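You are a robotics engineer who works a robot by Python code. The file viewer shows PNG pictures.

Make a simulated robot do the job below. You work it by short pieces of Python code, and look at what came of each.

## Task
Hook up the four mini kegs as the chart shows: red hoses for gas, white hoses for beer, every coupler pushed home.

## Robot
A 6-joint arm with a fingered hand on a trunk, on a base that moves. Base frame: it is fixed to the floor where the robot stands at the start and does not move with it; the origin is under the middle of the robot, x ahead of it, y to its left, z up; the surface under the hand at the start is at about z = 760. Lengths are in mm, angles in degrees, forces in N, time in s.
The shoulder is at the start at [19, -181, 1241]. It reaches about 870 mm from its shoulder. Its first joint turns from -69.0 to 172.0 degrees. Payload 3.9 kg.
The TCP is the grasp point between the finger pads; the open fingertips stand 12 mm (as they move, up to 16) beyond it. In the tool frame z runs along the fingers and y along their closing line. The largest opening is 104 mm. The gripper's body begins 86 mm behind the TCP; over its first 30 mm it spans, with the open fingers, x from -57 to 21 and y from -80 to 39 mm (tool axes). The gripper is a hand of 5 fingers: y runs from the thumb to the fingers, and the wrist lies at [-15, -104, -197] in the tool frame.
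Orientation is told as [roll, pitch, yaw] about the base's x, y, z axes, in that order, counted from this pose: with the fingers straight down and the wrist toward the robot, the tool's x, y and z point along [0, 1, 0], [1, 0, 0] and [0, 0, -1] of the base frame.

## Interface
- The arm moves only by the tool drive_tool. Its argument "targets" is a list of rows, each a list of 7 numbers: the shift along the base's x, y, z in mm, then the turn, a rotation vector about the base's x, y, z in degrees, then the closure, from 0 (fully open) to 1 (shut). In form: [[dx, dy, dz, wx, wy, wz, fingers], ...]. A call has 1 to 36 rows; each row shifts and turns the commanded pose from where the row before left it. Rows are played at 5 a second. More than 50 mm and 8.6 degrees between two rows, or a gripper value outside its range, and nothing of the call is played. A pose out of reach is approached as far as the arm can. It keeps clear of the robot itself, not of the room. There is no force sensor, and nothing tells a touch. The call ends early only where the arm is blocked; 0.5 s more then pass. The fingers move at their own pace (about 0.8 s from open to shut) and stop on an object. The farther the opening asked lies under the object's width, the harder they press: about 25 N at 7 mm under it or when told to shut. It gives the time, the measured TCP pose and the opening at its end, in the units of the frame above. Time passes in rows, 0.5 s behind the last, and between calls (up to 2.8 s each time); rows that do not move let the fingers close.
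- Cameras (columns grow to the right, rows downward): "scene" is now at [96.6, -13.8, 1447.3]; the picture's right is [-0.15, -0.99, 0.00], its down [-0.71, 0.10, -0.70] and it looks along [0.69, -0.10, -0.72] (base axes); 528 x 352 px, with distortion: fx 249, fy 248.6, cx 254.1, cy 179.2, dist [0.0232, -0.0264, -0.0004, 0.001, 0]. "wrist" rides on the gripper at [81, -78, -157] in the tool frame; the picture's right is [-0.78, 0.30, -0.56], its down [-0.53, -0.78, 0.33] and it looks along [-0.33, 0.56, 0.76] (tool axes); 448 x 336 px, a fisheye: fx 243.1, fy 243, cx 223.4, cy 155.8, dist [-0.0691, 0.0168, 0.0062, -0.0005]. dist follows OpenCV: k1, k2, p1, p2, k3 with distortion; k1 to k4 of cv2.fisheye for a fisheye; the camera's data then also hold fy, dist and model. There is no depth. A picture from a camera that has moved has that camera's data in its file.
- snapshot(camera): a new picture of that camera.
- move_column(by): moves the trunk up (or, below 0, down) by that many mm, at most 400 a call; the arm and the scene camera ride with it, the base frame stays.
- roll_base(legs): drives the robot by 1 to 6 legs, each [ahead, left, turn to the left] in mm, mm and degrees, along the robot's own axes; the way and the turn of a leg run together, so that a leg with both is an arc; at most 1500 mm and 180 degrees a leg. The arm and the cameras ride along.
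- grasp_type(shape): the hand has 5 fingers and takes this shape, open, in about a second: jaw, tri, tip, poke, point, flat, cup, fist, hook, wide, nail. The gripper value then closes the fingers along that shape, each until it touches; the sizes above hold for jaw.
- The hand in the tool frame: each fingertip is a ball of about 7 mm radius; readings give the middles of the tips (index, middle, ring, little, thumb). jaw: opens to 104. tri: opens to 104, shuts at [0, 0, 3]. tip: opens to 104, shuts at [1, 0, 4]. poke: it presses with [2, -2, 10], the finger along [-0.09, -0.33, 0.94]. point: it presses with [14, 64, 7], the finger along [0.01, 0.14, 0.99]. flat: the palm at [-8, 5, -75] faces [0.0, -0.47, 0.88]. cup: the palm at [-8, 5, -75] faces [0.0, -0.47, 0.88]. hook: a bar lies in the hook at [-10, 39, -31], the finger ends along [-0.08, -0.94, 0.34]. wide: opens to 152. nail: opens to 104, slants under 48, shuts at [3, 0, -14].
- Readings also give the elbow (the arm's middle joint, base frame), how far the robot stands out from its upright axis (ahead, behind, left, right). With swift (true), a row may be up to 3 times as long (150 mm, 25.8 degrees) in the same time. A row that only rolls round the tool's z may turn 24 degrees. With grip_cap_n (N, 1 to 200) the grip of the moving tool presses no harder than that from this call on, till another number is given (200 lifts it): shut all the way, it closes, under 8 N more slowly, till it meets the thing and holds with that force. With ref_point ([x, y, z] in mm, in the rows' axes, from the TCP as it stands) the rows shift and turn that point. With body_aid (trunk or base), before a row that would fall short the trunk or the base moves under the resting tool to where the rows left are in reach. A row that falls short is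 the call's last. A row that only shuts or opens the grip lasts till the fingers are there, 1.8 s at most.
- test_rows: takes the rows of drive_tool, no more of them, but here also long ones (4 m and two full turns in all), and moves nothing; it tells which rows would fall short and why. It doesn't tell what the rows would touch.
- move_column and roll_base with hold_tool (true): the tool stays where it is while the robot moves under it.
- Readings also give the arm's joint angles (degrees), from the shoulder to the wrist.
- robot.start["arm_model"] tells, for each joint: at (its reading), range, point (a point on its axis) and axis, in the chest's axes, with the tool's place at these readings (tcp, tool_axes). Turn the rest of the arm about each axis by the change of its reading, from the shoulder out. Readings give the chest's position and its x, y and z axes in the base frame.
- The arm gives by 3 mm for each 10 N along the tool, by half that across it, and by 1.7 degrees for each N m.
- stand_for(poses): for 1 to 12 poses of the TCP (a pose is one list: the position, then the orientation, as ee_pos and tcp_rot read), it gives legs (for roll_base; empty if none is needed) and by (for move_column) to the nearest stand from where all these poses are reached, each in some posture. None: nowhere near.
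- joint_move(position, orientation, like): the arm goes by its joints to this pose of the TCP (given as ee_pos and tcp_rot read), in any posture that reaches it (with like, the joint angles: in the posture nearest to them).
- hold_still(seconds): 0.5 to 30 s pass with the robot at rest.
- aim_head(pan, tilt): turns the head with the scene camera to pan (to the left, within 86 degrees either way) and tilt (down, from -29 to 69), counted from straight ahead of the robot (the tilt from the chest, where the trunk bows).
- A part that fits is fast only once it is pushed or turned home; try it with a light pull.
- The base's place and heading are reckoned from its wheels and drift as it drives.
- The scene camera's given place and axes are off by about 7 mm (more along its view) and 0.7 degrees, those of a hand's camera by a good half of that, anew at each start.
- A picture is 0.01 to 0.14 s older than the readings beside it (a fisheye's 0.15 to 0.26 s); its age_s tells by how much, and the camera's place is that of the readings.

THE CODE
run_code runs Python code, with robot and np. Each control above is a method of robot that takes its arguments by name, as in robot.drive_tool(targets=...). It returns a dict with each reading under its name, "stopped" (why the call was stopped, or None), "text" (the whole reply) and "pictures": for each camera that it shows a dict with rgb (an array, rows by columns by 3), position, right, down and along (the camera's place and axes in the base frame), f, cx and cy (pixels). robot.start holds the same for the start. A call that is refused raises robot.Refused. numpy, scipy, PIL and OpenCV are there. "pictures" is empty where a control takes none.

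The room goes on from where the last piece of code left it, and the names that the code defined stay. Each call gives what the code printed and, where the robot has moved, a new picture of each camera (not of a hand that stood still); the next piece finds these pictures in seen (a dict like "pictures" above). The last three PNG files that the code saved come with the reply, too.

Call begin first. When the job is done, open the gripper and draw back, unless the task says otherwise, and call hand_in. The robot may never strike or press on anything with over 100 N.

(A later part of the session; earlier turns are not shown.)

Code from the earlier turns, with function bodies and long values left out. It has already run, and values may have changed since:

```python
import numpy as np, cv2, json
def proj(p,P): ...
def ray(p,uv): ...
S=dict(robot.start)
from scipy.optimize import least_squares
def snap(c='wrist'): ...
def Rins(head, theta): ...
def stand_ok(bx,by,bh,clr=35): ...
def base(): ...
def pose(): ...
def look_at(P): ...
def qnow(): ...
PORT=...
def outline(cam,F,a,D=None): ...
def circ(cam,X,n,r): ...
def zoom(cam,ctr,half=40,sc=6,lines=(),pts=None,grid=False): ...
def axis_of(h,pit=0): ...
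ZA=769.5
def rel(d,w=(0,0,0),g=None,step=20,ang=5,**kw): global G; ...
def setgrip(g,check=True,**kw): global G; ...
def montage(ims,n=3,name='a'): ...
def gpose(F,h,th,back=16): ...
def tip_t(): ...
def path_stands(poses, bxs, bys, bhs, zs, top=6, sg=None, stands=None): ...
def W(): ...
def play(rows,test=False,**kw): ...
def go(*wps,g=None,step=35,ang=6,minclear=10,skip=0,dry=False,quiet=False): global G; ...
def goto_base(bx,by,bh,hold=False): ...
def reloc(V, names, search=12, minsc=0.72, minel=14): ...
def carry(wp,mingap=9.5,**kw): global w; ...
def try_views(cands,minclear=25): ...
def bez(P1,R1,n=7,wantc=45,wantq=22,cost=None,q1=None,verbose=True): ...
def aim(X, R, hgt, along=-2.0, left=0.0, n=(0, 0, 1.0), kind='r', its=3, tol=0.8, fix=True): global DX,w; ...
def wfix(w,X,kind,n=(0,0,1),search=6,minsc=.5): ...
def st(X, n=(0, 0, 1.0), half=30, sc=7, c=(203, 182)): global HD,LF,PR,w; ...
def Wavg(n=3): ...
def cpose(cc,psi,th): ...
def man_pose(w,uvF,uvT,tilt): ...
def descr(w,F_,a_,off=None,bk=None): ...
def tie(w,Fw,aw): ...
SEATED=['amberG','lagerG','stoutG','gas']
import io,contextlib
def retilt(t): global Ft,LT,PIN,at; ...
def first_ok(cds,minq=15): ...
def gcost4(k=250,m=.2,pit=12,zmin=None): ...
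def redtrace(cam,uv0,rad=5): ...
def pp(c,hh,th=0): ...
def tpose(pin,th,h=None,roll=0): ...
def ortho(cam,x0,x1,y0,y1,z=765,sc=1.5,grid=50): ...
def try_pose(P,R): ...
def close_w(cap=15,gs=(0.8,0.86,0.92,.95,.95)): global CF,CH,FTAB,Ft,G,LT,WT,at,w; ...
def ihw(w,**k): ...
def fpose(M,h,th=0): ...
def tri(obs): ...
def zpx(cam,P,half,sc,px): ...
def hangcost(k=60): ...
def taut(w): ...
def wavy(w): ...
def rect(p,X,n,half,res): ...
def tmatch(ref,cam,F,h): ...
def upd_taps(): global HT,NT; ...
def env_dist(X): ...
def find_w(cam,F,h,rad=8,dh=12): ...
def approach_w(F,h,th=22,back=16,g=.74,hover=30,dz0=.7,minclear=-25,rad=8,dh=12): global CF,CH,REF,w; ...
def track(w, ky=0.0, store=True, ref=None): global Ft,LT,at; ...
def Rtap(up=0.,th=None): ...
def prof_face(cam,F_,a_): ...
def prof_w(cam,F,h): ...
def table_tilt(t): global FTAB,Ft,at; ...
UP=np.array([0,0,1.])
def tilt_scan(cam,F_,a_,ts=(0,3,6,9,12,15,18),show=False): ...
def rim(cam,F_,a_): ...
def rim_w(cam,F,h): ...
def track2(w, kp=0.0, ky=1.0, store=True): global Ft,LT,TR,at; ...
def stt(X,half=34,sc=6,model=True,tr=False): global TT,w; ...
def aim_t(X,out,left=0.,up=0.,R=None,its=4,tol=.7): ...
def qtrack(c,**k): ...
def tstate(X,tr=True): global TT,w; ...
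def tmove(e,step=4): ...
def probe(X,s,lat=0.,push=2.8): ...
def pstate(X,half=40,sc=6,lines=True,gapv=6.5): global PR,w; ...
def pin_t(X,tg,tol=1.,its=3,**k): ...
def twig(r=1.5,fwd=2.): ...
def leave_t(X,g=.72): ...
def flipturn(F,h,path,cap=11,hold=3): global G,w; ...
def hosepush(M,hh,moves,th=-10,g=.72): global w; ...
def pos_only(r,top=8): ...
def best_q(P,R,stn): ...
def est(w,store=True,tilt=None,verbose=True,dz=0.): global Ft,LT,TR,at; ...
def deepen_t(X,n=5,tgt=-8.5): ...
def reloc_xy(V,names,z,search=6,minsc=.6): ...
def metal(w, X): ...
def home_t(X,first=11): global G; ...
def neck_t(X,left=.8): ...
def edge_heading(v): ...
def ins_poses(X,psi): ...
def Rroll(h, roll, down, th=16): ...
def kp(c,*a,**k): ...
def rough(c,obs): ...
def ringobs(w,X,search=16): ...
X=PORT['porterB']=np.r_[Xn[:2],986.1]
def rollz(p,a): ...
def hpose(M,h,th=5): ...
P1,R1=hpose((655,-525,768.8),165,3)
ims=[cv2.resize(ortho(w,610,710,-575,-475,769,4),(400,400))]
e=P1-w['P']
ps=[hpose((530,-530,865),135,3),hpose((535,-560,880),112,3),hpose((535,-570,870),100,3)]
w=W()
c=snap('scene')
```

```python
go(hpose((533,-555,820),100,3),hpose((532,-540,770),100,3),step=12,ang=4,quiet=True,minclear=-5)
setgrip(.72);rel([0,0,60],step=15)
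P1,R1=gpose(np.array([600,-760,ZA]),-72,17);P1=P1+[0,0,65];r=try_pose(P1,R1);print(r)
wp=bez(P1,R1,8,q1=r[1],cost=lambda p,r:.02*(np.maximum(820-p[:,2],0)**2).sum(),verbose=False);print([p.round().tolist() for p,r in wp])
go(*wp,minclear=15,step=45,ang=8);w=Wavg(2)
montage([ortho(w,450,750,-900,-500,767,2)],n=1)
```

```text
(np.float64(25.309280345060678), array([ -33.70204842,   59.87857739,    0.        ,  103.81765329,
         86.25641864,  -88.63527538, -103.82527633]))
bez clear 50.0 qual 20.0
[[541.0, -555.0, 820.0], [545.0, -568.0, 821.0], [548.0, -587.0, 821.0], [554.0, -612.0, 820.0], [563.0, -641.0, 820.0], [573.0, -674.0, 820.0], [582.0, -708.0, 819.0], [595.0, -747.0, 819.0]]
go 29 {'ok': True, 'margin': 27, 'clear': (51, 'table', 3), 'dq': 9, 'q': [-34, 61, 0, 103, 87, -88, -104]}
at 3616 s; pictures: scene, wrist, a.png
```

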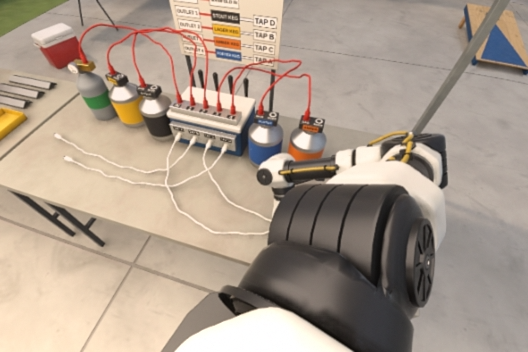

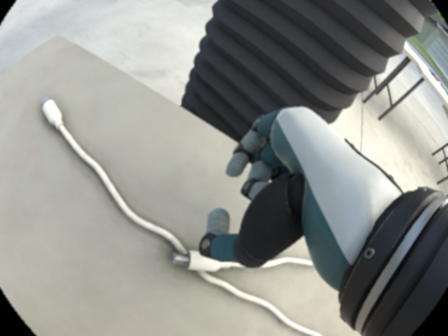

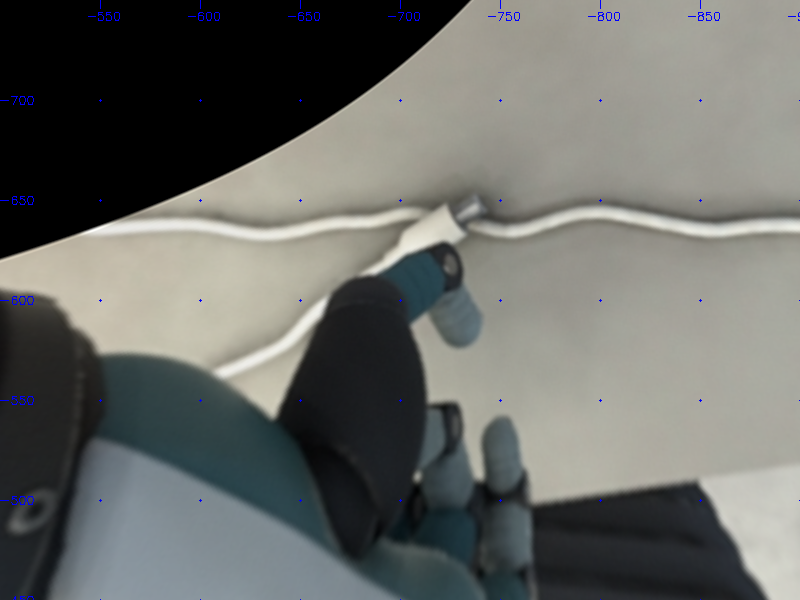

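```python
for hh in (-55,-65):
  for th in (-10,0,10): print(hh,th,[int(try_pose(*hpose(m,hh,th))[0]) for m in ((600,-664,799),(600,-664,769),(560,-675,769))])
```

```text
-55 -10 [29, 27, 30]
-55 0 [19, 19, 20]
-55 10 [9, 10, 10]
-65 -10 [30, 34, 37]
-65 0 [26, 25, 27]
-65 10 [15, 15, 16]
at 3616 s; pictures: none, as the robot has not moved
```

```python
im=hosepush(np.array([598,-662.]),-62,[((-45,-14),-10)],th=-5)
P1,R1=gpose(np.array([592,-745,ZA]),-72,17);go((P1+[0,0,50],R1),quiet=True,minclear=5);w=Wavg(2)
montage([ortho(w,500,700,-850,-600,769,3)],n=1)
```

```text
bez clear 28.0 qual 23.0
at 3626 s; pictures: scene, wrist, a.png
```

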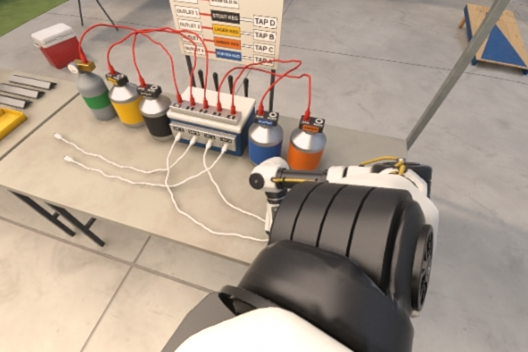

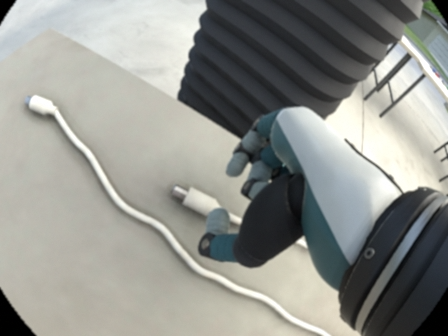

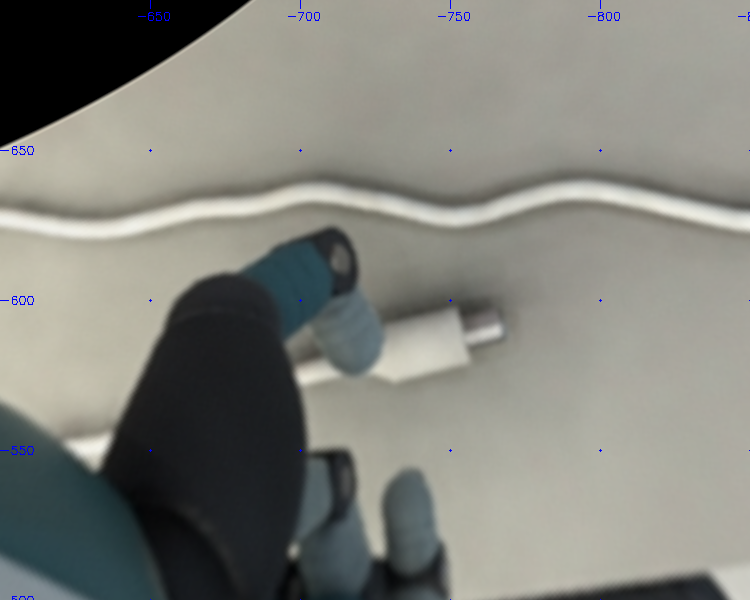

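```python
F,h,sc=find_w(w,np.array([588,-754,ZA]),-78,4,6)
def keys(X,psi,F,h):
    return [gpose(F,h,17),kp((600,F[1]+40,815),h,25,5),kp((640,F[1]+65,855),-75,65,10),kp((690,F[1]+95,905),-75,100,25),kp((735,F[1]+130,950),psi-90,106,45),kp(X+[-115,-45,15],psi-90,106,68),cpose(X+[-65,-25,48],psi,10),cpose(X+[-10,0,52],psi,25),cpose(X+[0,0,28],psi+3,25)]
sts=[(bx,by,bh,z) for bx in (80,120,160,200) for by in range(-1050,-650,50) for bh in (60,68,76,84) for z in (1250,1290,1340) if stand_ok(bx,by,bh)]
for psi in (5,12,18):
    print(psi)
    with contextlib.redirect_stdout(io.StringIO()): r=path_stands(keys(X,psi,F,h),0,0,0,0,sg=-1,stands=sts)
    print(*[x for x in r if x[3][5]<0][:4],sep='\n')
```

```text
find_w [ 587.8 -754.6  769.5] -78.0 0.92 -> [ 588.5 -754.3  769.5] -77.0 0.35 0.76
5
(14, (160, -1000, 84, 1340), [26, 24, 0, 41, 43, -106, -122], [22, 39, 0, 57, -9, -22, -26])
(14, (120, -900, 84, 1340), [6, 35, 0, 62, 59, -106, -118], [-2, 54, 0, 65, -14, -15, 2])
(13, (160, -900, 84, 1340), [0, 33, 0, 73, 60, -107, -111], [-9, 56, 0, 75, -20, -22, 12])
(13, (120, -950, 84, 1340), [19, 30, 0, 47, 49, -107, -124], [15, 46, 0, 58, -2, -17, -24])
12
(14, (160, -1000, 84, 1340), [26, 24, 0, 41, 43, -106, -122], [19, 42, 0, 60, 9, -19, -42])
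(13, (200, -900, 84, 1340), [-3, 30, 0, 81, 59, -107, -105], [-18, 61, 0, 80, -31, -19, 28])
(12, (160, -950, 84, 1340), [12, 28, 0, 61, 53, -108, -115], [5, 49, 0, 69, 1, -17, -22])
(11, (200, -1000, 84, 1340), [19, 21, 0, 55, 46, -109, -113], [13, 40, 0, 69, -2, -23, -30])
18
(11, (200, -1000, 84, 1340), [19, 21, 0, 55, 46, -109, -113], [12, 43, 0, 71, 12, -20, -43])
(11, (200, -950, 84, 1340), [7, 25, 0, 70, 53, -109, -109], [-3, 51, 0, 78, -1, -16, -18])
(10, (120, -900, 68, 1340), [32, 17, 0, 35, 29, -107, -134], [30, 36, 0, 60, 51, -27, -96])
(10, (200, -1000, 76, 1340), [31, 13, 0, 40, 33, -107, -121], [26, 31, 0, 66, 21, -25, -67])
at 3626 s; pictures: none, as the robot has not moved
```

```python
rel([0,0,15]);goto_base(160,-1000,84)
look_at([780,-620,850]);c=snap('scene')
montage([zoom(c,proj(c,X)[0]+[20,0],50,6,[circ(c,PORT[k],UP,11.5) for k in ('porterB','amberB')])],n=1)
P1,R1=cpose(X+[0,0,75]-axis_of(8)*45,8,30);r=try_pose(P1,R1);print(r)
```

```text
base [158.3, -998.3, 83.5] None []
(np.float64(40.17368936947624), array([ 15.79798961,  42.82707893,   0.        ,  78.36005648,
         1.88270713, -40.17368937, -27.45567651]))
at 3632 s; pictures: scene, wrist, a.png
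```

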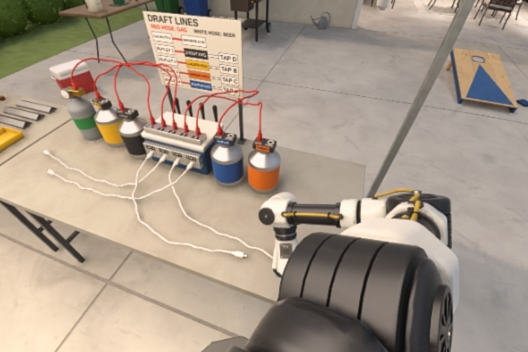

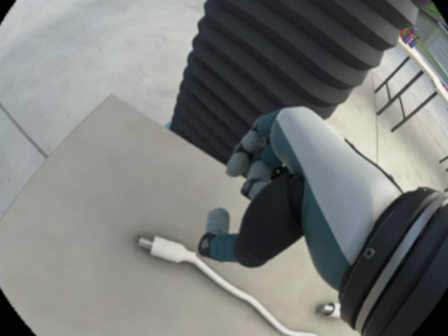

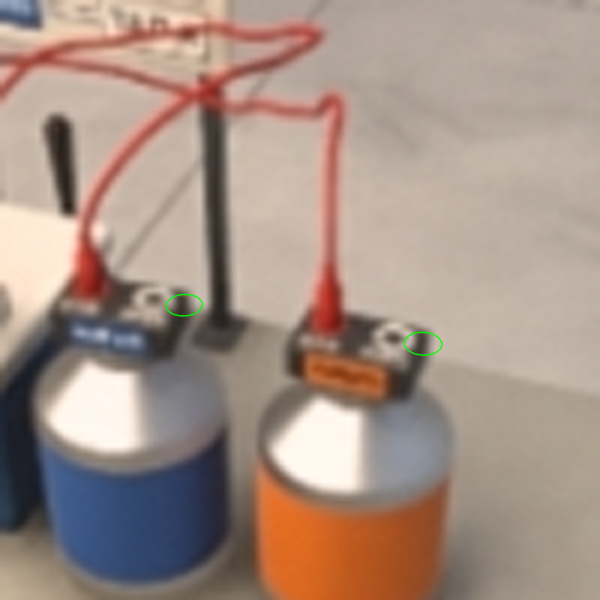

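```python
p0=proj(c,X)[0]+[20,0]-50
rough(c,{'porterB':tuple(p0+np.array([152,298])/6-.5),'amberB':tuple(p0+np.array([391,334])/6-.5)});X=PORT['porterB']
P1,R1=cpose(X+[0,0,75]-axis_of(8)*55,8,30);r=try_pose(P1,R1)
wp=bez(P1,R1,7,q1=r[1],verbose=False);go(*wp,minclear=15,step=45,ang=8)
V=[Wavg(2)]
V+=try_views([cpose(X+[0,0,85]-axis_of(0)*50+[0,-20,0],-15,42),cpose(X+[0,0,60]-axis_of(14)*35,14,30)],minclear=10)
x=reloc(V,['porterB','amberB'],search=14,minel=10);X=PORT['porterB'];print(X)
montage([zoom(v,proj(v,X)[0],30,7,[circ(v,X,UP,11.5)]) for v in V],n=3)
```

```text
rough [-3.3 20.1  0.6] [ 0.1 -0.  -0.1  0.1  0.2]
bez clear 41.0 qual 27.0
go 20 {'ok': True, 'margin': 26, 'clear': (40, 'c_porterG', 0), 'dq': 8, 'q': [20, 39, 0, 77, -1, -42, -30]}
reloc [  0.13 -10.74   0.97  -0.27] n 4 rms 0.35 ['amberB', 'porterB']
[ 892.53295457 -532.04964822  987.07131511]
at 3642 s; pictures: scene, wrist, a.png
```

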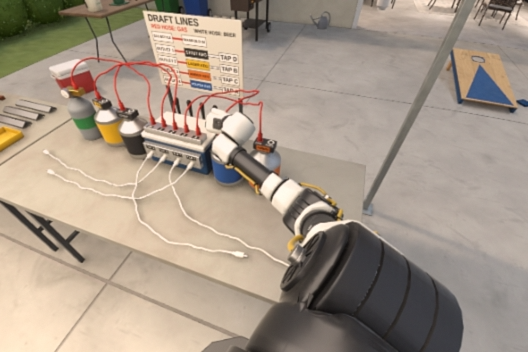

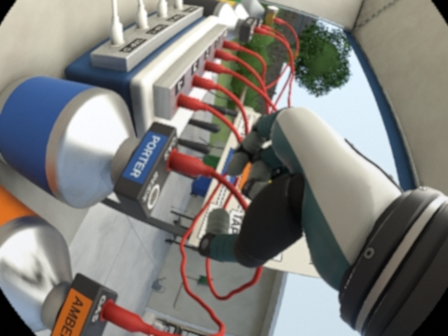

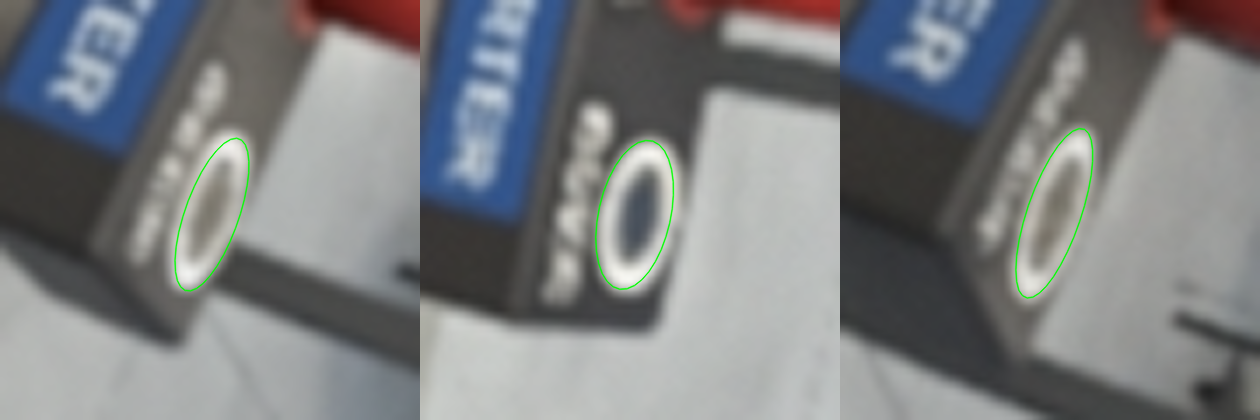

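```python
V+=try_views([cpose(X+[0,0,80]-axis_of(0)*60+[0,-10,0],5,58)],minclear=10)
OB=[ringobs(v,X,6) for v in V];Xn,e=tri(OB);print(Xn,e)
X=PORT['porterB']=Xn
F0=F+[-3,9,0]
P1,R1=gpose(F0,h,17);P1=P1+[0,0,45];r=try_pose(P1,R1);print(r)
wp=bez(P1,R1,7,q1=r[1],verbose=False);go(*wp,minclear=15,step=45,ang=8);w=Wavg(2)
F,h,sc=find_w(w,F0,h,14,6)
```

```text
ring [144.5 198.6] 0.85 [ 890.8 -532.4  987.1]
  ring [158.9 178.4] 0.9 [ 893.8 -531.8  987.1]
  ring [153.2 196.3] 0.83 [ 892.8 -532.1  987.1]
  ring [182.3 211.6] 0.89 [ 893.7 -531.8  987.1]
[ 894.07231317 -531.38273637  986.4897867 ] [np.float64(0.8), np.float64(0.5), np.float64(0.1), np.float64(0.2)]
(np.float64(5.1782790482509), array([  21.43951395,   26.12502174,    0.        ,   58.74141331,
         49.75439943, -114.82172095, -111.94718894]))
bez clear 40.0 qual 5.0
go 18 {'ok': True, 'margin': 0, 'clear': (44, 'table', 2), 'dq': 6, 'q': [21, 26, 0, 59, 50, -115, -112]}
  find_w [ 586.9 -753.   769.5] -76.3 0.92 -> [ 587.9 -752.9  769.5] -77.1 0.49 0.75
at 3648 s; pictures: scene, wrist
```

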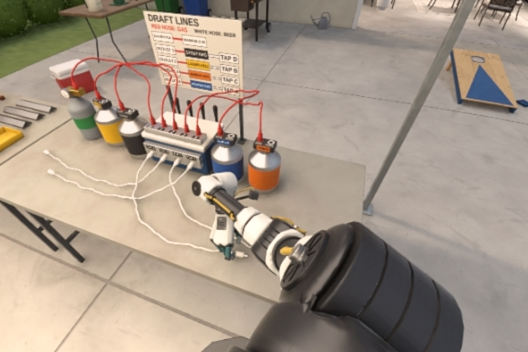

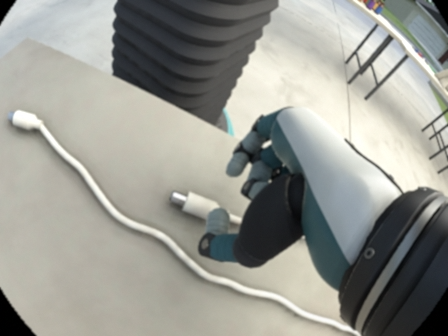

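```python
ims,ok=approach_w(F,h,th=16,rad=4,dh=6,minclear=-5,hover=25,dz0=.3);print(ok,qnow().round())
montage(ims,n=3)
```

```text
find_w [ 586.8 -753.3  769.5] -76.6 0.86 -> [ 587.8 -753.2  769.5] -76.8 0.48 0.7
  match [ 587.2 -753.6  769.5] -76.9 0.96
  match [ 585.1 -753.3  769.5] -78.2 0.94
  rest [-1.1 -0.6 -0.6]
True [  24.   24.    0.   46.   44. -108. -121.]
at 3653 s; pictures: scene, wrist, a.png
```

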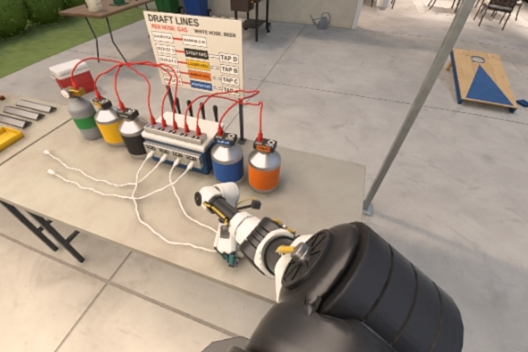

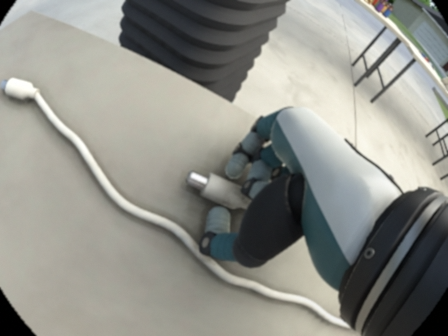

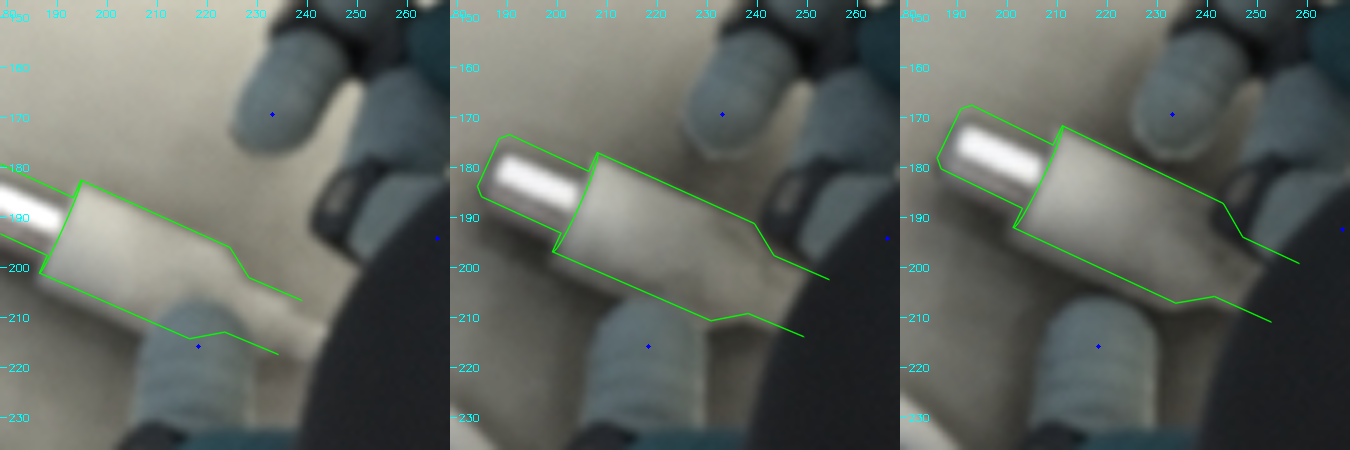

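```python
ims=[cv2.resize(close_w(16),(420,420))]
rel(np.array([0,0,14.])-axis_of(h)*6,step=6)
PSI=10;KS=keys(X,PSI,F,h)
print([int(try_pose(*p)[0]) for p in KS])
SEATED.remove('porterG')
ims+=carry(KS[1:7],mingap=10.5)
montage(ims,n=4)
```

```text
closed [18.8  2.9 -9.3] yaw 1.6 pitch 16.0 0.94 L 31.3 [[3.6, 13.3, -15.9], [1.9, -12.8, -15.5]] 13.5
[14, 16, 33, 39, 45, 51, 23, 26, 19]
[ 604. -712.  801.] 13.4 [[4.4, 14.1, -13.9], [1.9, -12.8, -15.5]]
[ 652. -684.  847.] 13.4 [[4.4, 14.1, -13.9], [1.9, -12.8, -15.5]]
[ 705. -656.  905.] 13.1 [[2.9, 13.4, -15.3], [2.4, -12.6, -14.9]]
[ 750. -624.  951.] 11.9 [[2.9, 13.0, -14.5], [2.5, -12.1, -15.9]]
[ 794. -577. 1002.] 11.8 [[2.9, 13.0, -14.5], [2.5, -12.1, -15.9]]
[ 845. -553. 1035.] 11.8 [[2.9, 13.0, -14.5], [2.5, -12.1, -15.9]]
at 3673 s; pictures: scene, wrist, a.png
```

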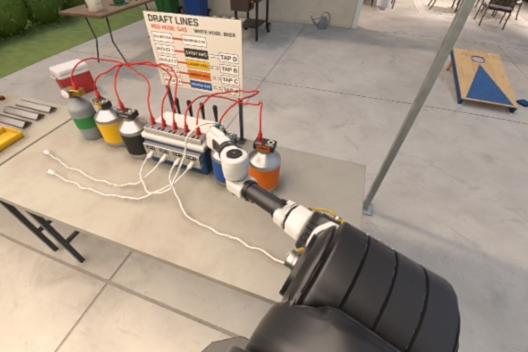

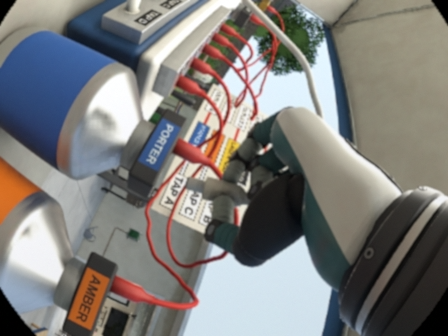

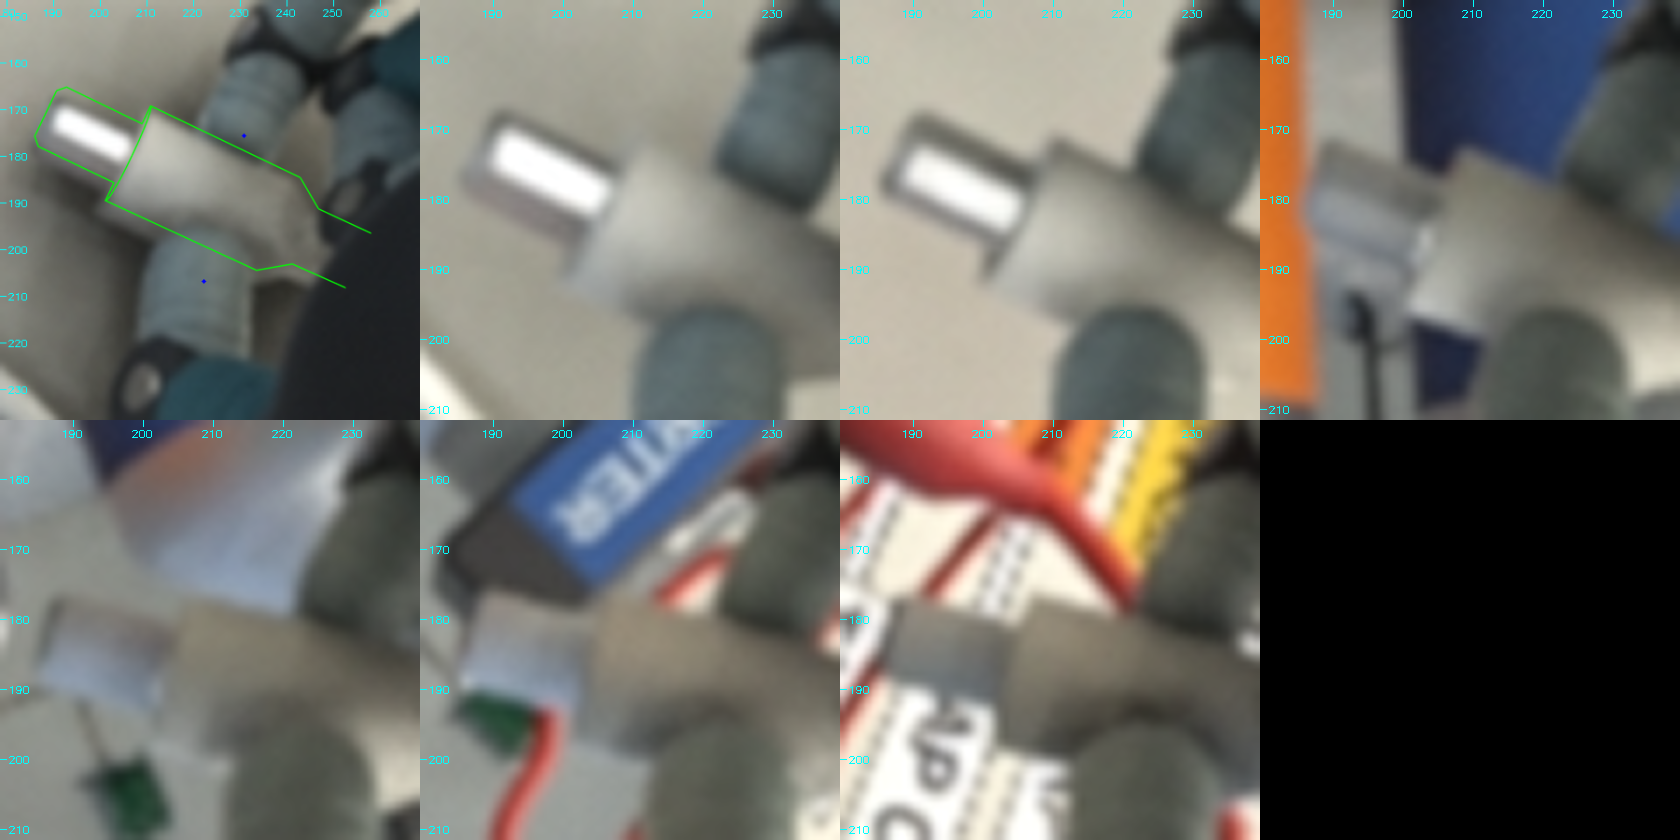

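```python
w=Wavg(2);Fw,aw=man_pose(w,(204,187.7),(186,183.3),-8);q=tie(w,Fw,aw);descr(w,*q);Ft,at=q[:2]
R=Rins(PSI,25);P=X+[0,0,17]-axis_of(PSI)*6-R@tip_t();print(try_pose(P,R)[0])
ims=carry([(P,R)],minclear=0);w=Wavg(4);wk=w
w2=wfix(w,X,'w');DX=w2['P']-w['P']
montage([zoom(w,(195,180),45,10,[circ(w,X-DX,UP,11.5)],None,True)],n=1)
```

```text
Ft [16.  -1.7 -4.9] yaw -4.4 pitch 33.0 tip [28.1 -2.6  3. ] off [-0.8 -0.6  1.2] back 16.9
26.300132159165766
[ 895. -528. 1031.] 11.8 [[2.9, 13.0, -14.5], [2.5, -12.1, -15.9]]
   wrist ring [164.7 178.5] 0.43 [ 0.7 -1.   0.3]
at 3676 s; pictures: scene, wrist, a.png
```

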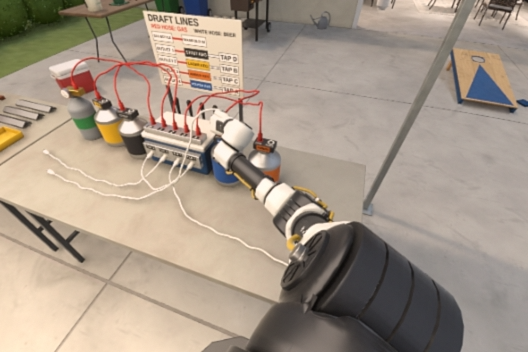

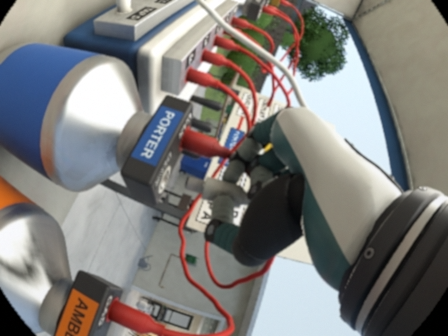

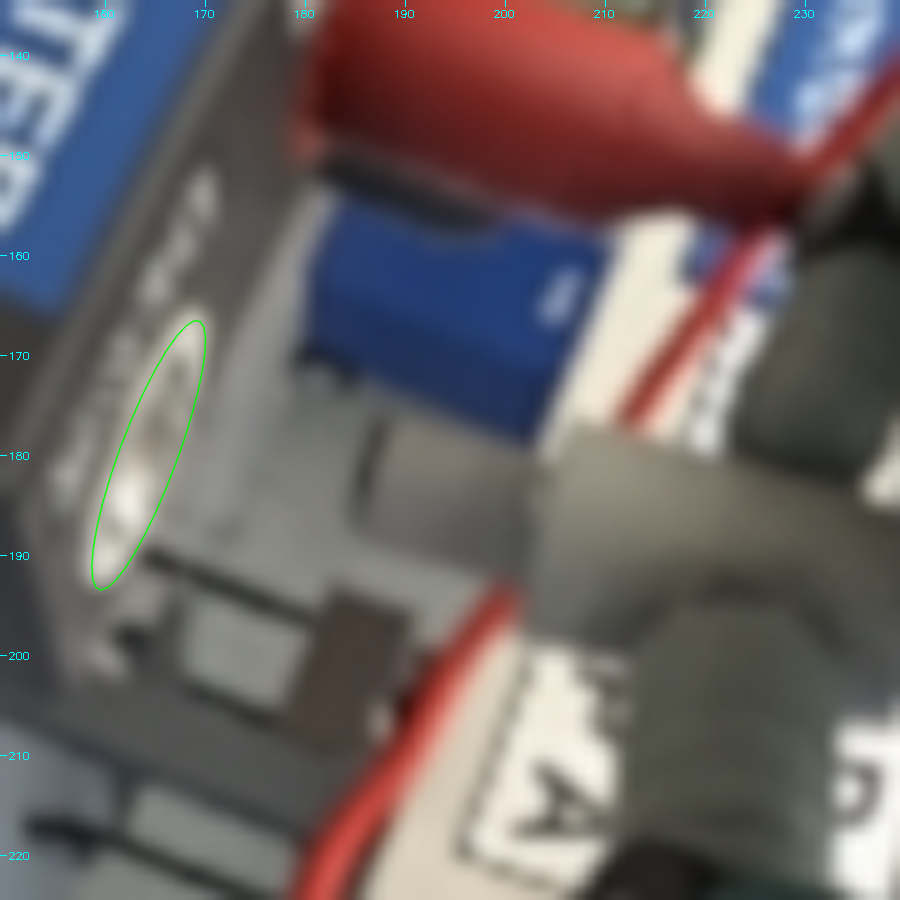

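```python
Fw,aw=man_pose(w,(204.2,187.7),(185.7,183.0),-7);q=tie(w,Fw,aw);descr(w,*q);Ft,at=q[:2];PIN=Ft-at*q[3];LT=q[3]+14.5
DX=np.array([.4,-.6,.2])
R=Rins(PSI,28)
im0=aim(X,R,4,along=-.7,left=0,fix=False,its=3,tol=.7)
ims=[st(X,half=30,sc=7,c=(197,182))]
for dz in (5.5,2.5):
    rel([0,0,-dz],step=3);ims.append(st(X,half=30,sc=7,c=(197,182)))
montage(ims,n=3)
```

```text
Ft [16.  -1.7 -5.1] yaw -4.3 pitch 31.9 tip [28.2 -2.7  2.5] off [-0.8 -0.7  1.3] back 16.7
   tip err fwd 6.7 left -0.2 up -13.8
   tip err fwd 2.9 left -0.0 up -2.7
   tip err fwd 0.7 left 1.3 up -0.7
   tip err fwd -0.8 left -0.5 up -1.0
pinch fwd,left,up [-1.9  2.  36. ] | model tip [0.1 0.4 4.9] gap 11.5 idx [2.9, 13.0, -14.5] th [2.5, -12.3, -16.1]
pinch fwd,left,up [-1.7  3.  31.6] | model tip [0.4 1.3 0.5] gap 11.4 idx [2.9, 13.0, -14.5] th [3.0, -12.8, -16.6]
pinch fwd,left,up [-1.1  3.2 30.7] | model tip [ 0.9  1.5 -0.4] gap 11.6 idx [2.9, 13.0, -14.5] th [1.2, -13.2, -15.6]
at 3685 s; pictures: scene, wrist, a.png
```

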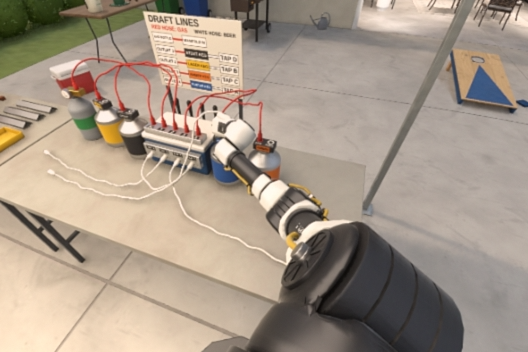

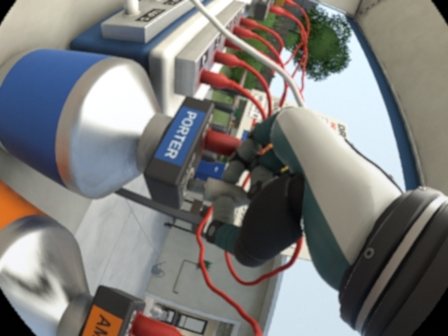

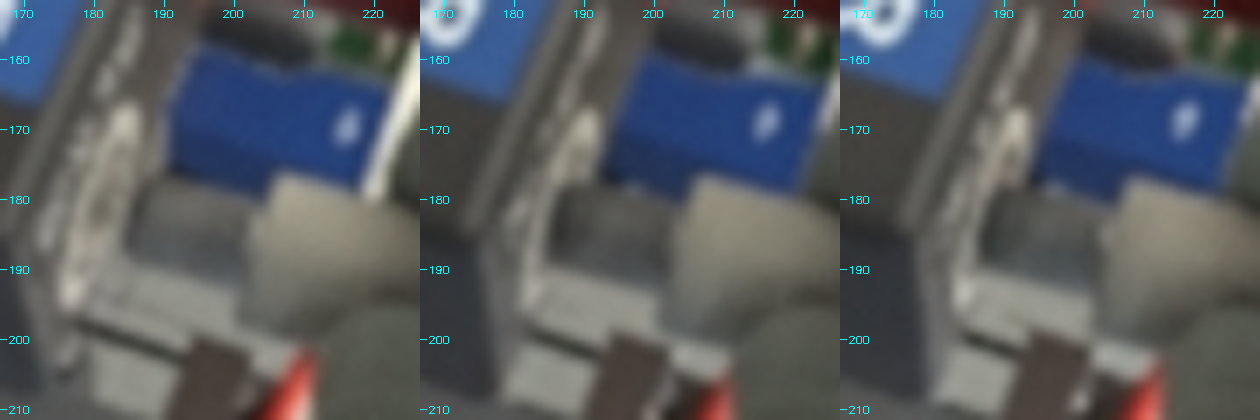

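```python
ims=[zoom(w,(192,182),24,10,[circ(w,X,UP,11.5)]+list(outline(w,w['P']+w['R']@Ft,w['R']@at)),None,True)]
rel([0,0,7],step=3);st(X);w1=Wavg(3);w1=dict(w1);w1['P']=w1['P']+DX;w1['position']=w1['position']+DX
ims.append(zoom(w1,(192,182),24,10,[circ(w1,X,UP,11.5)]+list(outline(w1,w1['P']+w1['R']@Ft,w1['R']@at)),None,True))
ims.append(zoom(w1,(192,182),24,10,(),None,True))
montage(ims,n=3)
```

```text
pinch fwd,left,up [-0.2  2.5 30.7] | model tip [ 1.8  0.6 -0.3] gap 11.2 idx [3.6, 11.9, -13.3] th [1.7, -13.2, -14.6]
at 3687 s; pictures: scene, wrist, a.png
```

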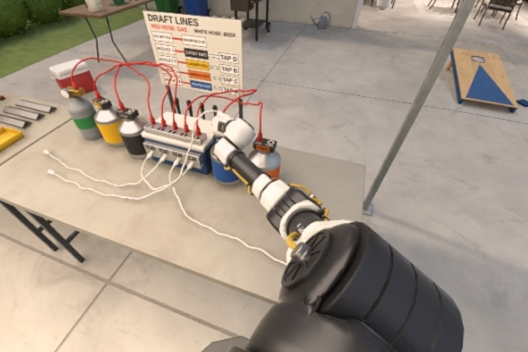

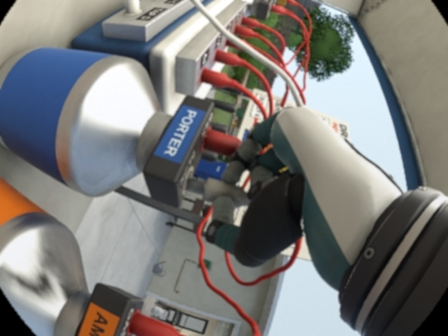

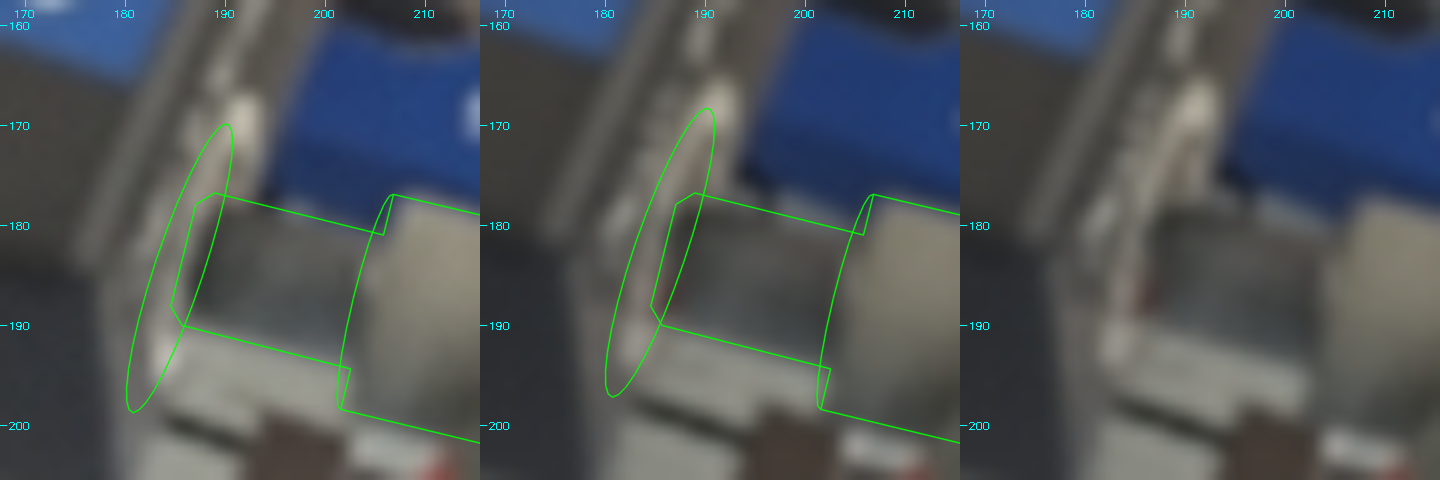

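```python
print(S['text'][:1500]); print(qnow().round(1))
```

```text
clock: 3686.5
ee_pos: [906.0, -525.8, 1012.4]
tcp_rot: [-61.6, -0.1, 99.8]
finger_gap: 11.2
shape: nail
fingertips: [[3.6, 11.9, -13.3], [-8.5, -2.5, -57.2], [-25.1, -4.3, -65.6], [-37.2, -5.3, -71.7], [1.7, -13.2, -14.6]]
joint angles: [24.3, 39.1, 0.0, 59.4, 3.2, -25.8, -37.3]
elbow: [561.1, -902.4, 1113.1]
trunk travel left (down, up): [-441.0, 17.0]
robot x, y, heading: [158.3, -998.3, 83.5]
stands out: [601.0, 318.0, 284.0, 696.0]
chest position: [162.1, -1028.8, 1337.1]
chest axes: [[0.1129, 0.9936, -0.0016], [-0.9936, 0.1129, 0.004], [0.0041, 0.0011, 1.0]]
head pan, tilt: [-55.6, 45.2]
[ 24.3  39.1   0.   59.4   3.2 -25.8 -37.3]
at 3687 s; pictures: none, as the robot has not moved
```

```python
ims=[]
for dz in (5,5):
    rel([0,0,dz],step=3);st(X);w1=Wavg(2);w1=dict(w1);w1['P']=w1['P']+DX;w1['position']=w1['position']+DX
    ims.append(zoom(w1,(190,178),28,10,[circ(w1,X,UP,11.5)]+list(outline(w1,w1['P']+w1['R']@Ft,w1['R']@at)),None,True))
ims.append(cv2.resize(zoom(w1,(225,155),40,7),(560,560)))
montage(ims,n=3)
```

```text
pinch fwd,left,up [-0.   3.7 36.7] | model tip [1.9 1.7 5.7] gap 11.2 idx [3.6, 11.9, -13.3] th [1.7, -13.2, -14.6]
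pinch fwd,left,up [ 1.   3.8 41.4] | model tip [ 2.9  1.9 10.4] gap 11.2 idx [3.6, 11.9, -13.3] th [1.7, -13.2, -14.6]
at 3690 s; pictures: scene, wrist, a.png
```

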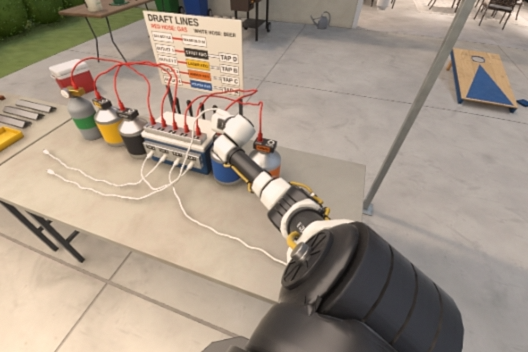

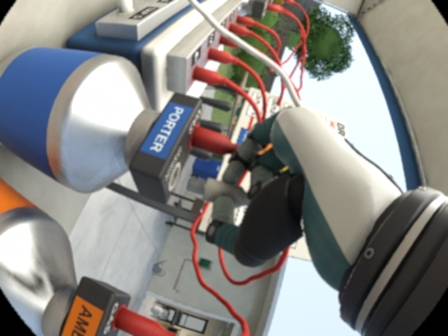

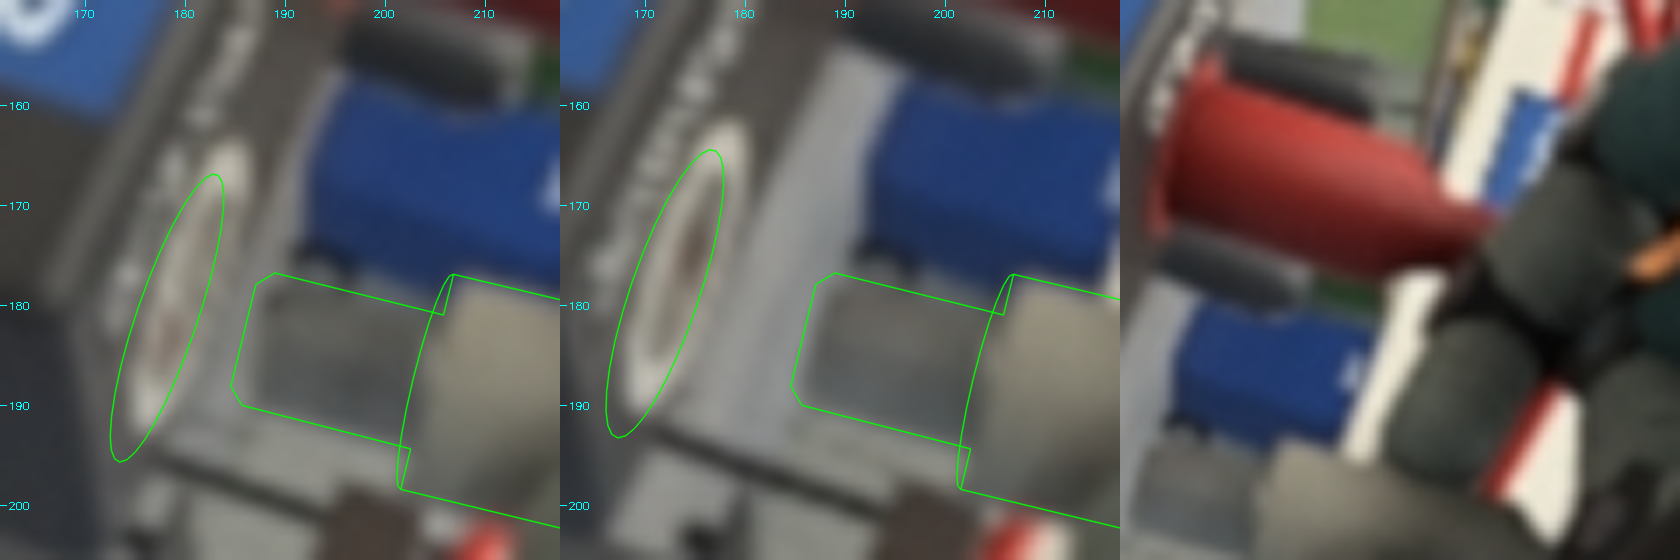

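```python
def tool_pt(w,uv,x=4.):
    c=w['R'].T@(w['position']-w['P']);d=w['R'].T@ray(w,uv)[0];return c+d*(x-c[0])/d[0]
for n_,uv in dict(tip=(231,175),dip=(237,158),mid=(240,148),pip=(250,137),prox=(262,128),mcp=(280,118)).items():
    print(n_,[tool_pt(w1,uv,x).round(1) for x in (3,6)])
Gp=PORT['porterG']+[0,0,0];print(Gp-X,np.degrees(np.arctan2(*(Gp-X)[1::-1])))
montage([zoom(w1,(245,150),55,8,[circ(w1,Gp,UP,11.5)],None,True)],n=1)
```

```text
tip [array([  3. ,  14.6, -14.8]), array([  6. ,  11. , -20.4])]
dip [array([  3. ,  30.9, -15.4]), array([  6. ,  26.7, -21. ])]
mid [array([  3. ,  41.6, -15. ]), array([  6. ,  37. , -20.6])]
pip [array([  3. ,  48.6, -25.5]), array([  6. ,  43.6, -30.7])]
prox [array([  3. ,  51. , -39.5]), array([  6. ,  45.9, -44.2])]
mcp [array([  3. ,  50. , -59.7]), array([  6. ,  45. , -63.6])]
[-11.60497781  40.11357028   0.82524588] 106.13531708794119
at 3690 s; pictures: a.png
```

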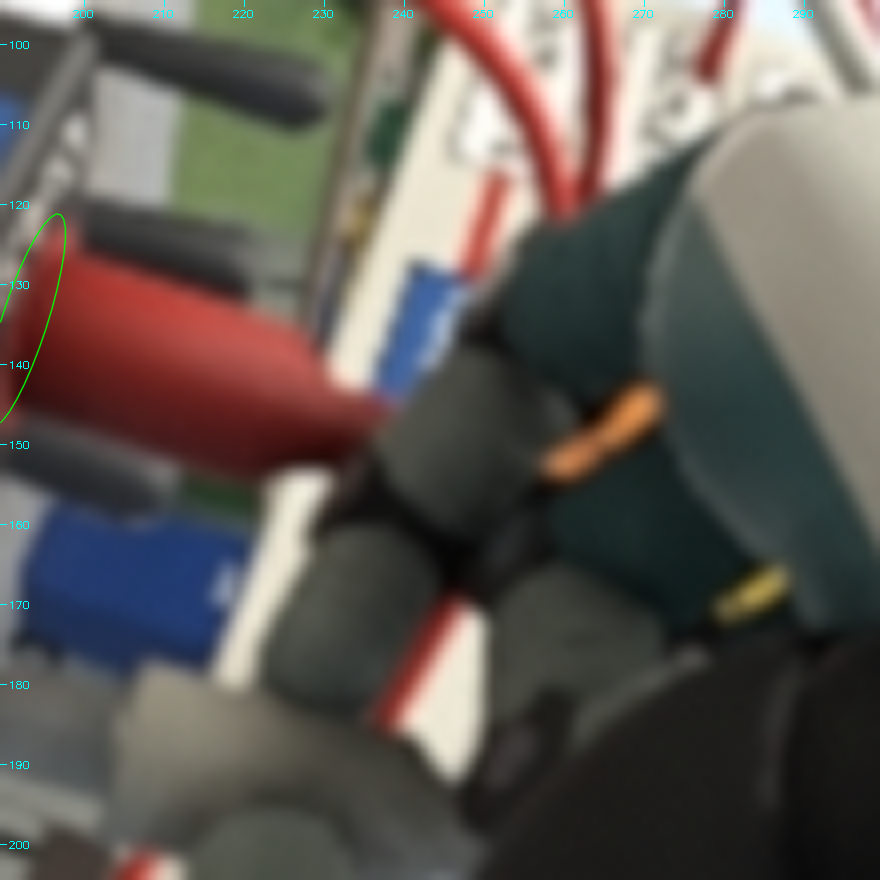

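```python
b=tuple(base())
for z in (1337,1290,1250):
    for th in (20,28,35):
        print(z,th,[(psi,)+tuple(np.round(best_q(*cpose(X+[0,0,30],psi,th),b+(z,))[1][4:]).astype(int).tolist()) if best_q(*cpose(X+[0,0,30],psi,th),b+(z,))[1] is not None else None for psi in (10,18,24,30,36)])
```

```text
1337 20 [(10, -21, -15, -20), (18, 7, -13, -46), (24, 32, -14, -69), (30, 60, -16, -94), (36, 87, -21, -119)]
1337 28 [(10, 3, -25, -38), (18, 24, -23, -56), (24, 42, -23, -72), (30, 61, -25, -90), (36, 79, -29, -109)]
1337 35 [(10, 16, -32, -45), (18, 33, -31, -61), (24, 48, -31, -74), (30, 62, -34, -89), (36, 75, -38, -104)]
1290 20 [(10, -8, -25, -29), (18, 10, -21, -43), (24, 28, -19, -59), (30, 50, -18, -78), (36, 75, -21, -101)]
1290 28 [(10, 8, -33, -38), (18, 24, -29, -51), (24, 39, -28, -63), (30, 56, -28, -78), (36, 73, -30, -96)]
1290 35 [(10, 18, -39, -43), (18, 33, -37, -55), (24, 46, -36, -67), (30, 60, -37, -80), (36, 72, -40, -94)]
1250 20 [(10, -2, -31, -32), (18, 13, -26, -42), (24, 27, -23, -53), (30, 46, -21, -68), (36, 69, -21, -89)]
1250 28 [(10, 11, -39, -38), (18, 26, -34, -48), (24, 39, -32, -58), (30, 54, -31, -71), (36, 71, -32, -87)]
1250 35 [(10, 20, -44, -42), (18, 34, -41, -52), (24, 46, -40, -62), (30, 59, -40, -74), (36, 71, -42, -87)]
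at 3690 s; pictures: none, as the robot has not moved
```

```python
PSI=26;R=Rins(PSI,27)
P0,R0_=pose();pn=P0+R0_@PIN
go(cpose(pn+[-3,-3,0],18,27.5),(X+[0,1.5,12]-axis_of(PSI)*3-R@tip_t(),R),step=6,ang=2.5,minclear=-20,quiet=True)
w=Wavg(4);print(S['finger_gap'],S['fingertips'][0],S['fingertips'][4],qnow().round())
w2=wfix(w,X,'w',minsc=.3);DX=w2['P']-w['P']
montage([zoom(w2,(200,170),45,10,[circ(w2,X,UP,11.5)]+list(outline(w2,w2['P']+w2['R']@Ft,w2['R']@at)),None,True)],n=1)
```

```text
11.2 [3.6, 11.9, -13.3] [1.7, -13.2, -14.6] [ 18.  48.   0.  68.  41. -24. -70.]
   wrist ring [171.8 179. ] 0.77 [ 2.6 -2.1  0.1]
at 3693 s; pictures: scene, wrist, a.png
```

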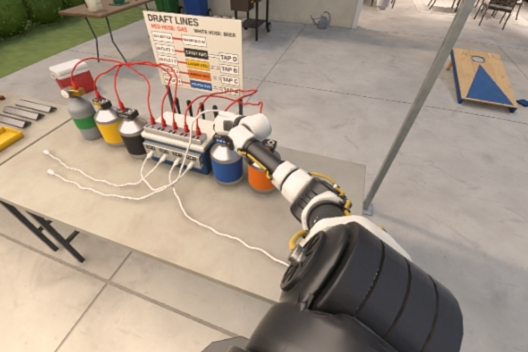

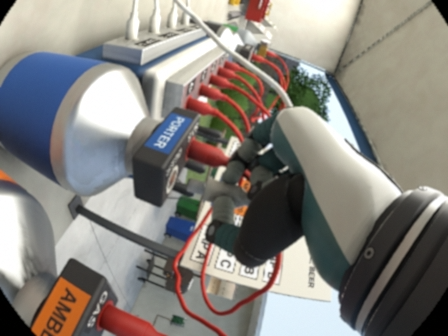

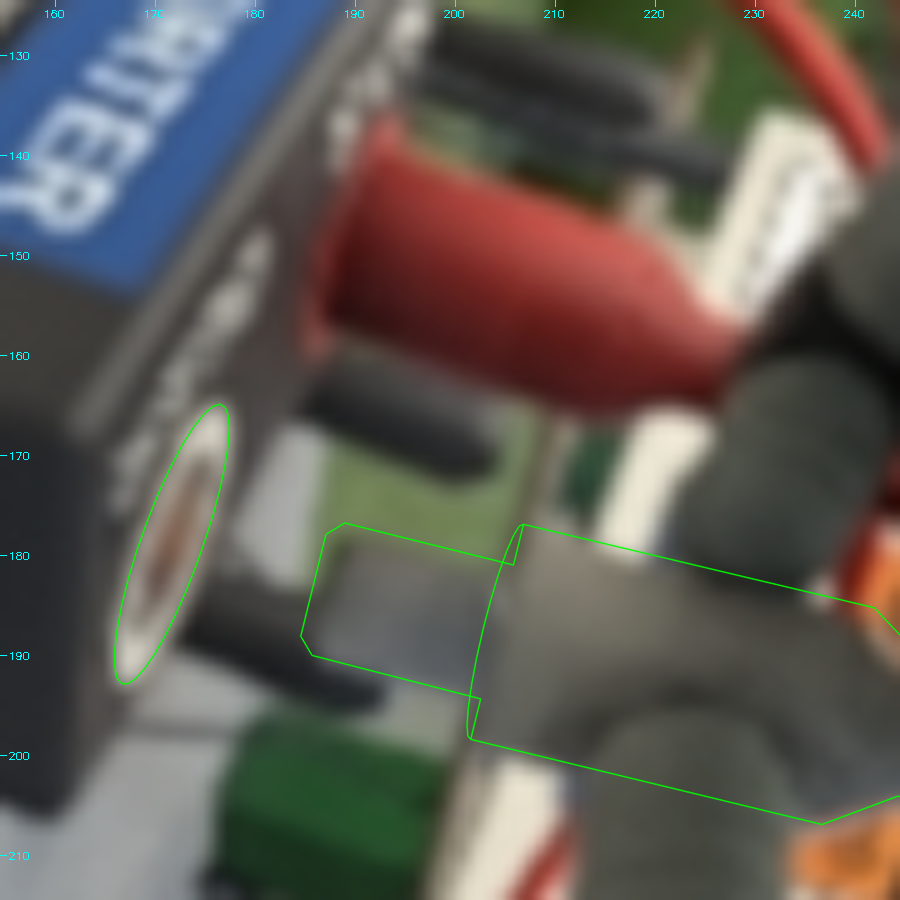

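```python
wa=dict(w1);wa['P']=wa['P']-np.array([.4,-.6,.2]);wa['position']=wa['position']-np.array([.4,-.6,.2])
OB=[ringobs(wa,X,8),ringobs(w,X,8)]
o=least_squares(lambda x:np.r_[np.concatenate([proj(c_,x)[0]-uv for c_,uv in OB]),(x[2]-986.6)*1.0],X);print(o.x,o.x-X,o.fun.round(2))
X=PORT['porterB']=o.x;w2=wfix(w,X,'w',minsc=.3);DX=w2['P']-w['P']
Fw,aw=man_pose(w,(204.6,188.6),(186.2,184.3),-6);q=tie(w,Fw,aw);descr(w,*q);Ft,at=q[:2];PIN=Ft-at*q[3];LT=q[3]+14.5
def look2(c=(194,182),half=24,sc=9,model=True):
    st(X);w1=Wavg(2);w1=dict(w1);w1['P']=w1['P']+DX;w1['position']=w1['position']+DX
    return zoom(w1,c,half,sc,[circ(w1,X,UP,11.5)] if model else (),None,True)
aim(X,pose()[1],4.5,along=-.5,left=-.2,fix=False,its=3,tol=.7)
ims=[look2(),look2(model=False)]
montage(ims,n=2)
```

```text
ring [174.3 176.1] 0.76 [ 894.8 -526.9  986.5]
  ring [171.8 179. ] 0.77 [ 891.1 -529.7  986.5]
[ 892.15783246 -528.62486995  986.67343832] [-1.91448071  2.75786642  0.18365162] [-0.62 -0.29  0.56  0.33  0.07]
   wrist ring [171.8 179. ] 0.78 [0.1 0.  0.5]
   Ft [15.6 -2.4 -5.6] yaw -5.9 pitch 31.6 tip [27.9 -3.7  2. ] off [-0.2 -0.   0.3] back 15.5
   tip err fwd 1.9 left 1.0 up -7.9
   tip err fwd 1.2 left 1.4 up -1.4
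   tip err fwd -0.3 left -0.4 up 0.5
pinch fwd,left,up [-2.7  2.8 33.7] | model tip [-0.2  0.1  4. ] gap 11.2 idx [3.6, 11.9, -13.3] th [1.7, -13.2, -14.6]
pinch fwd,left,up [-2.6  2.8 33.8] | model tip [-0.1  0.1  4. ] gap 11.2 idx [3.6, 11.9, -13.3] th [1.7, -13.2, -14.6]
at 3698 s; pictures: scene, wrist, a.png
```

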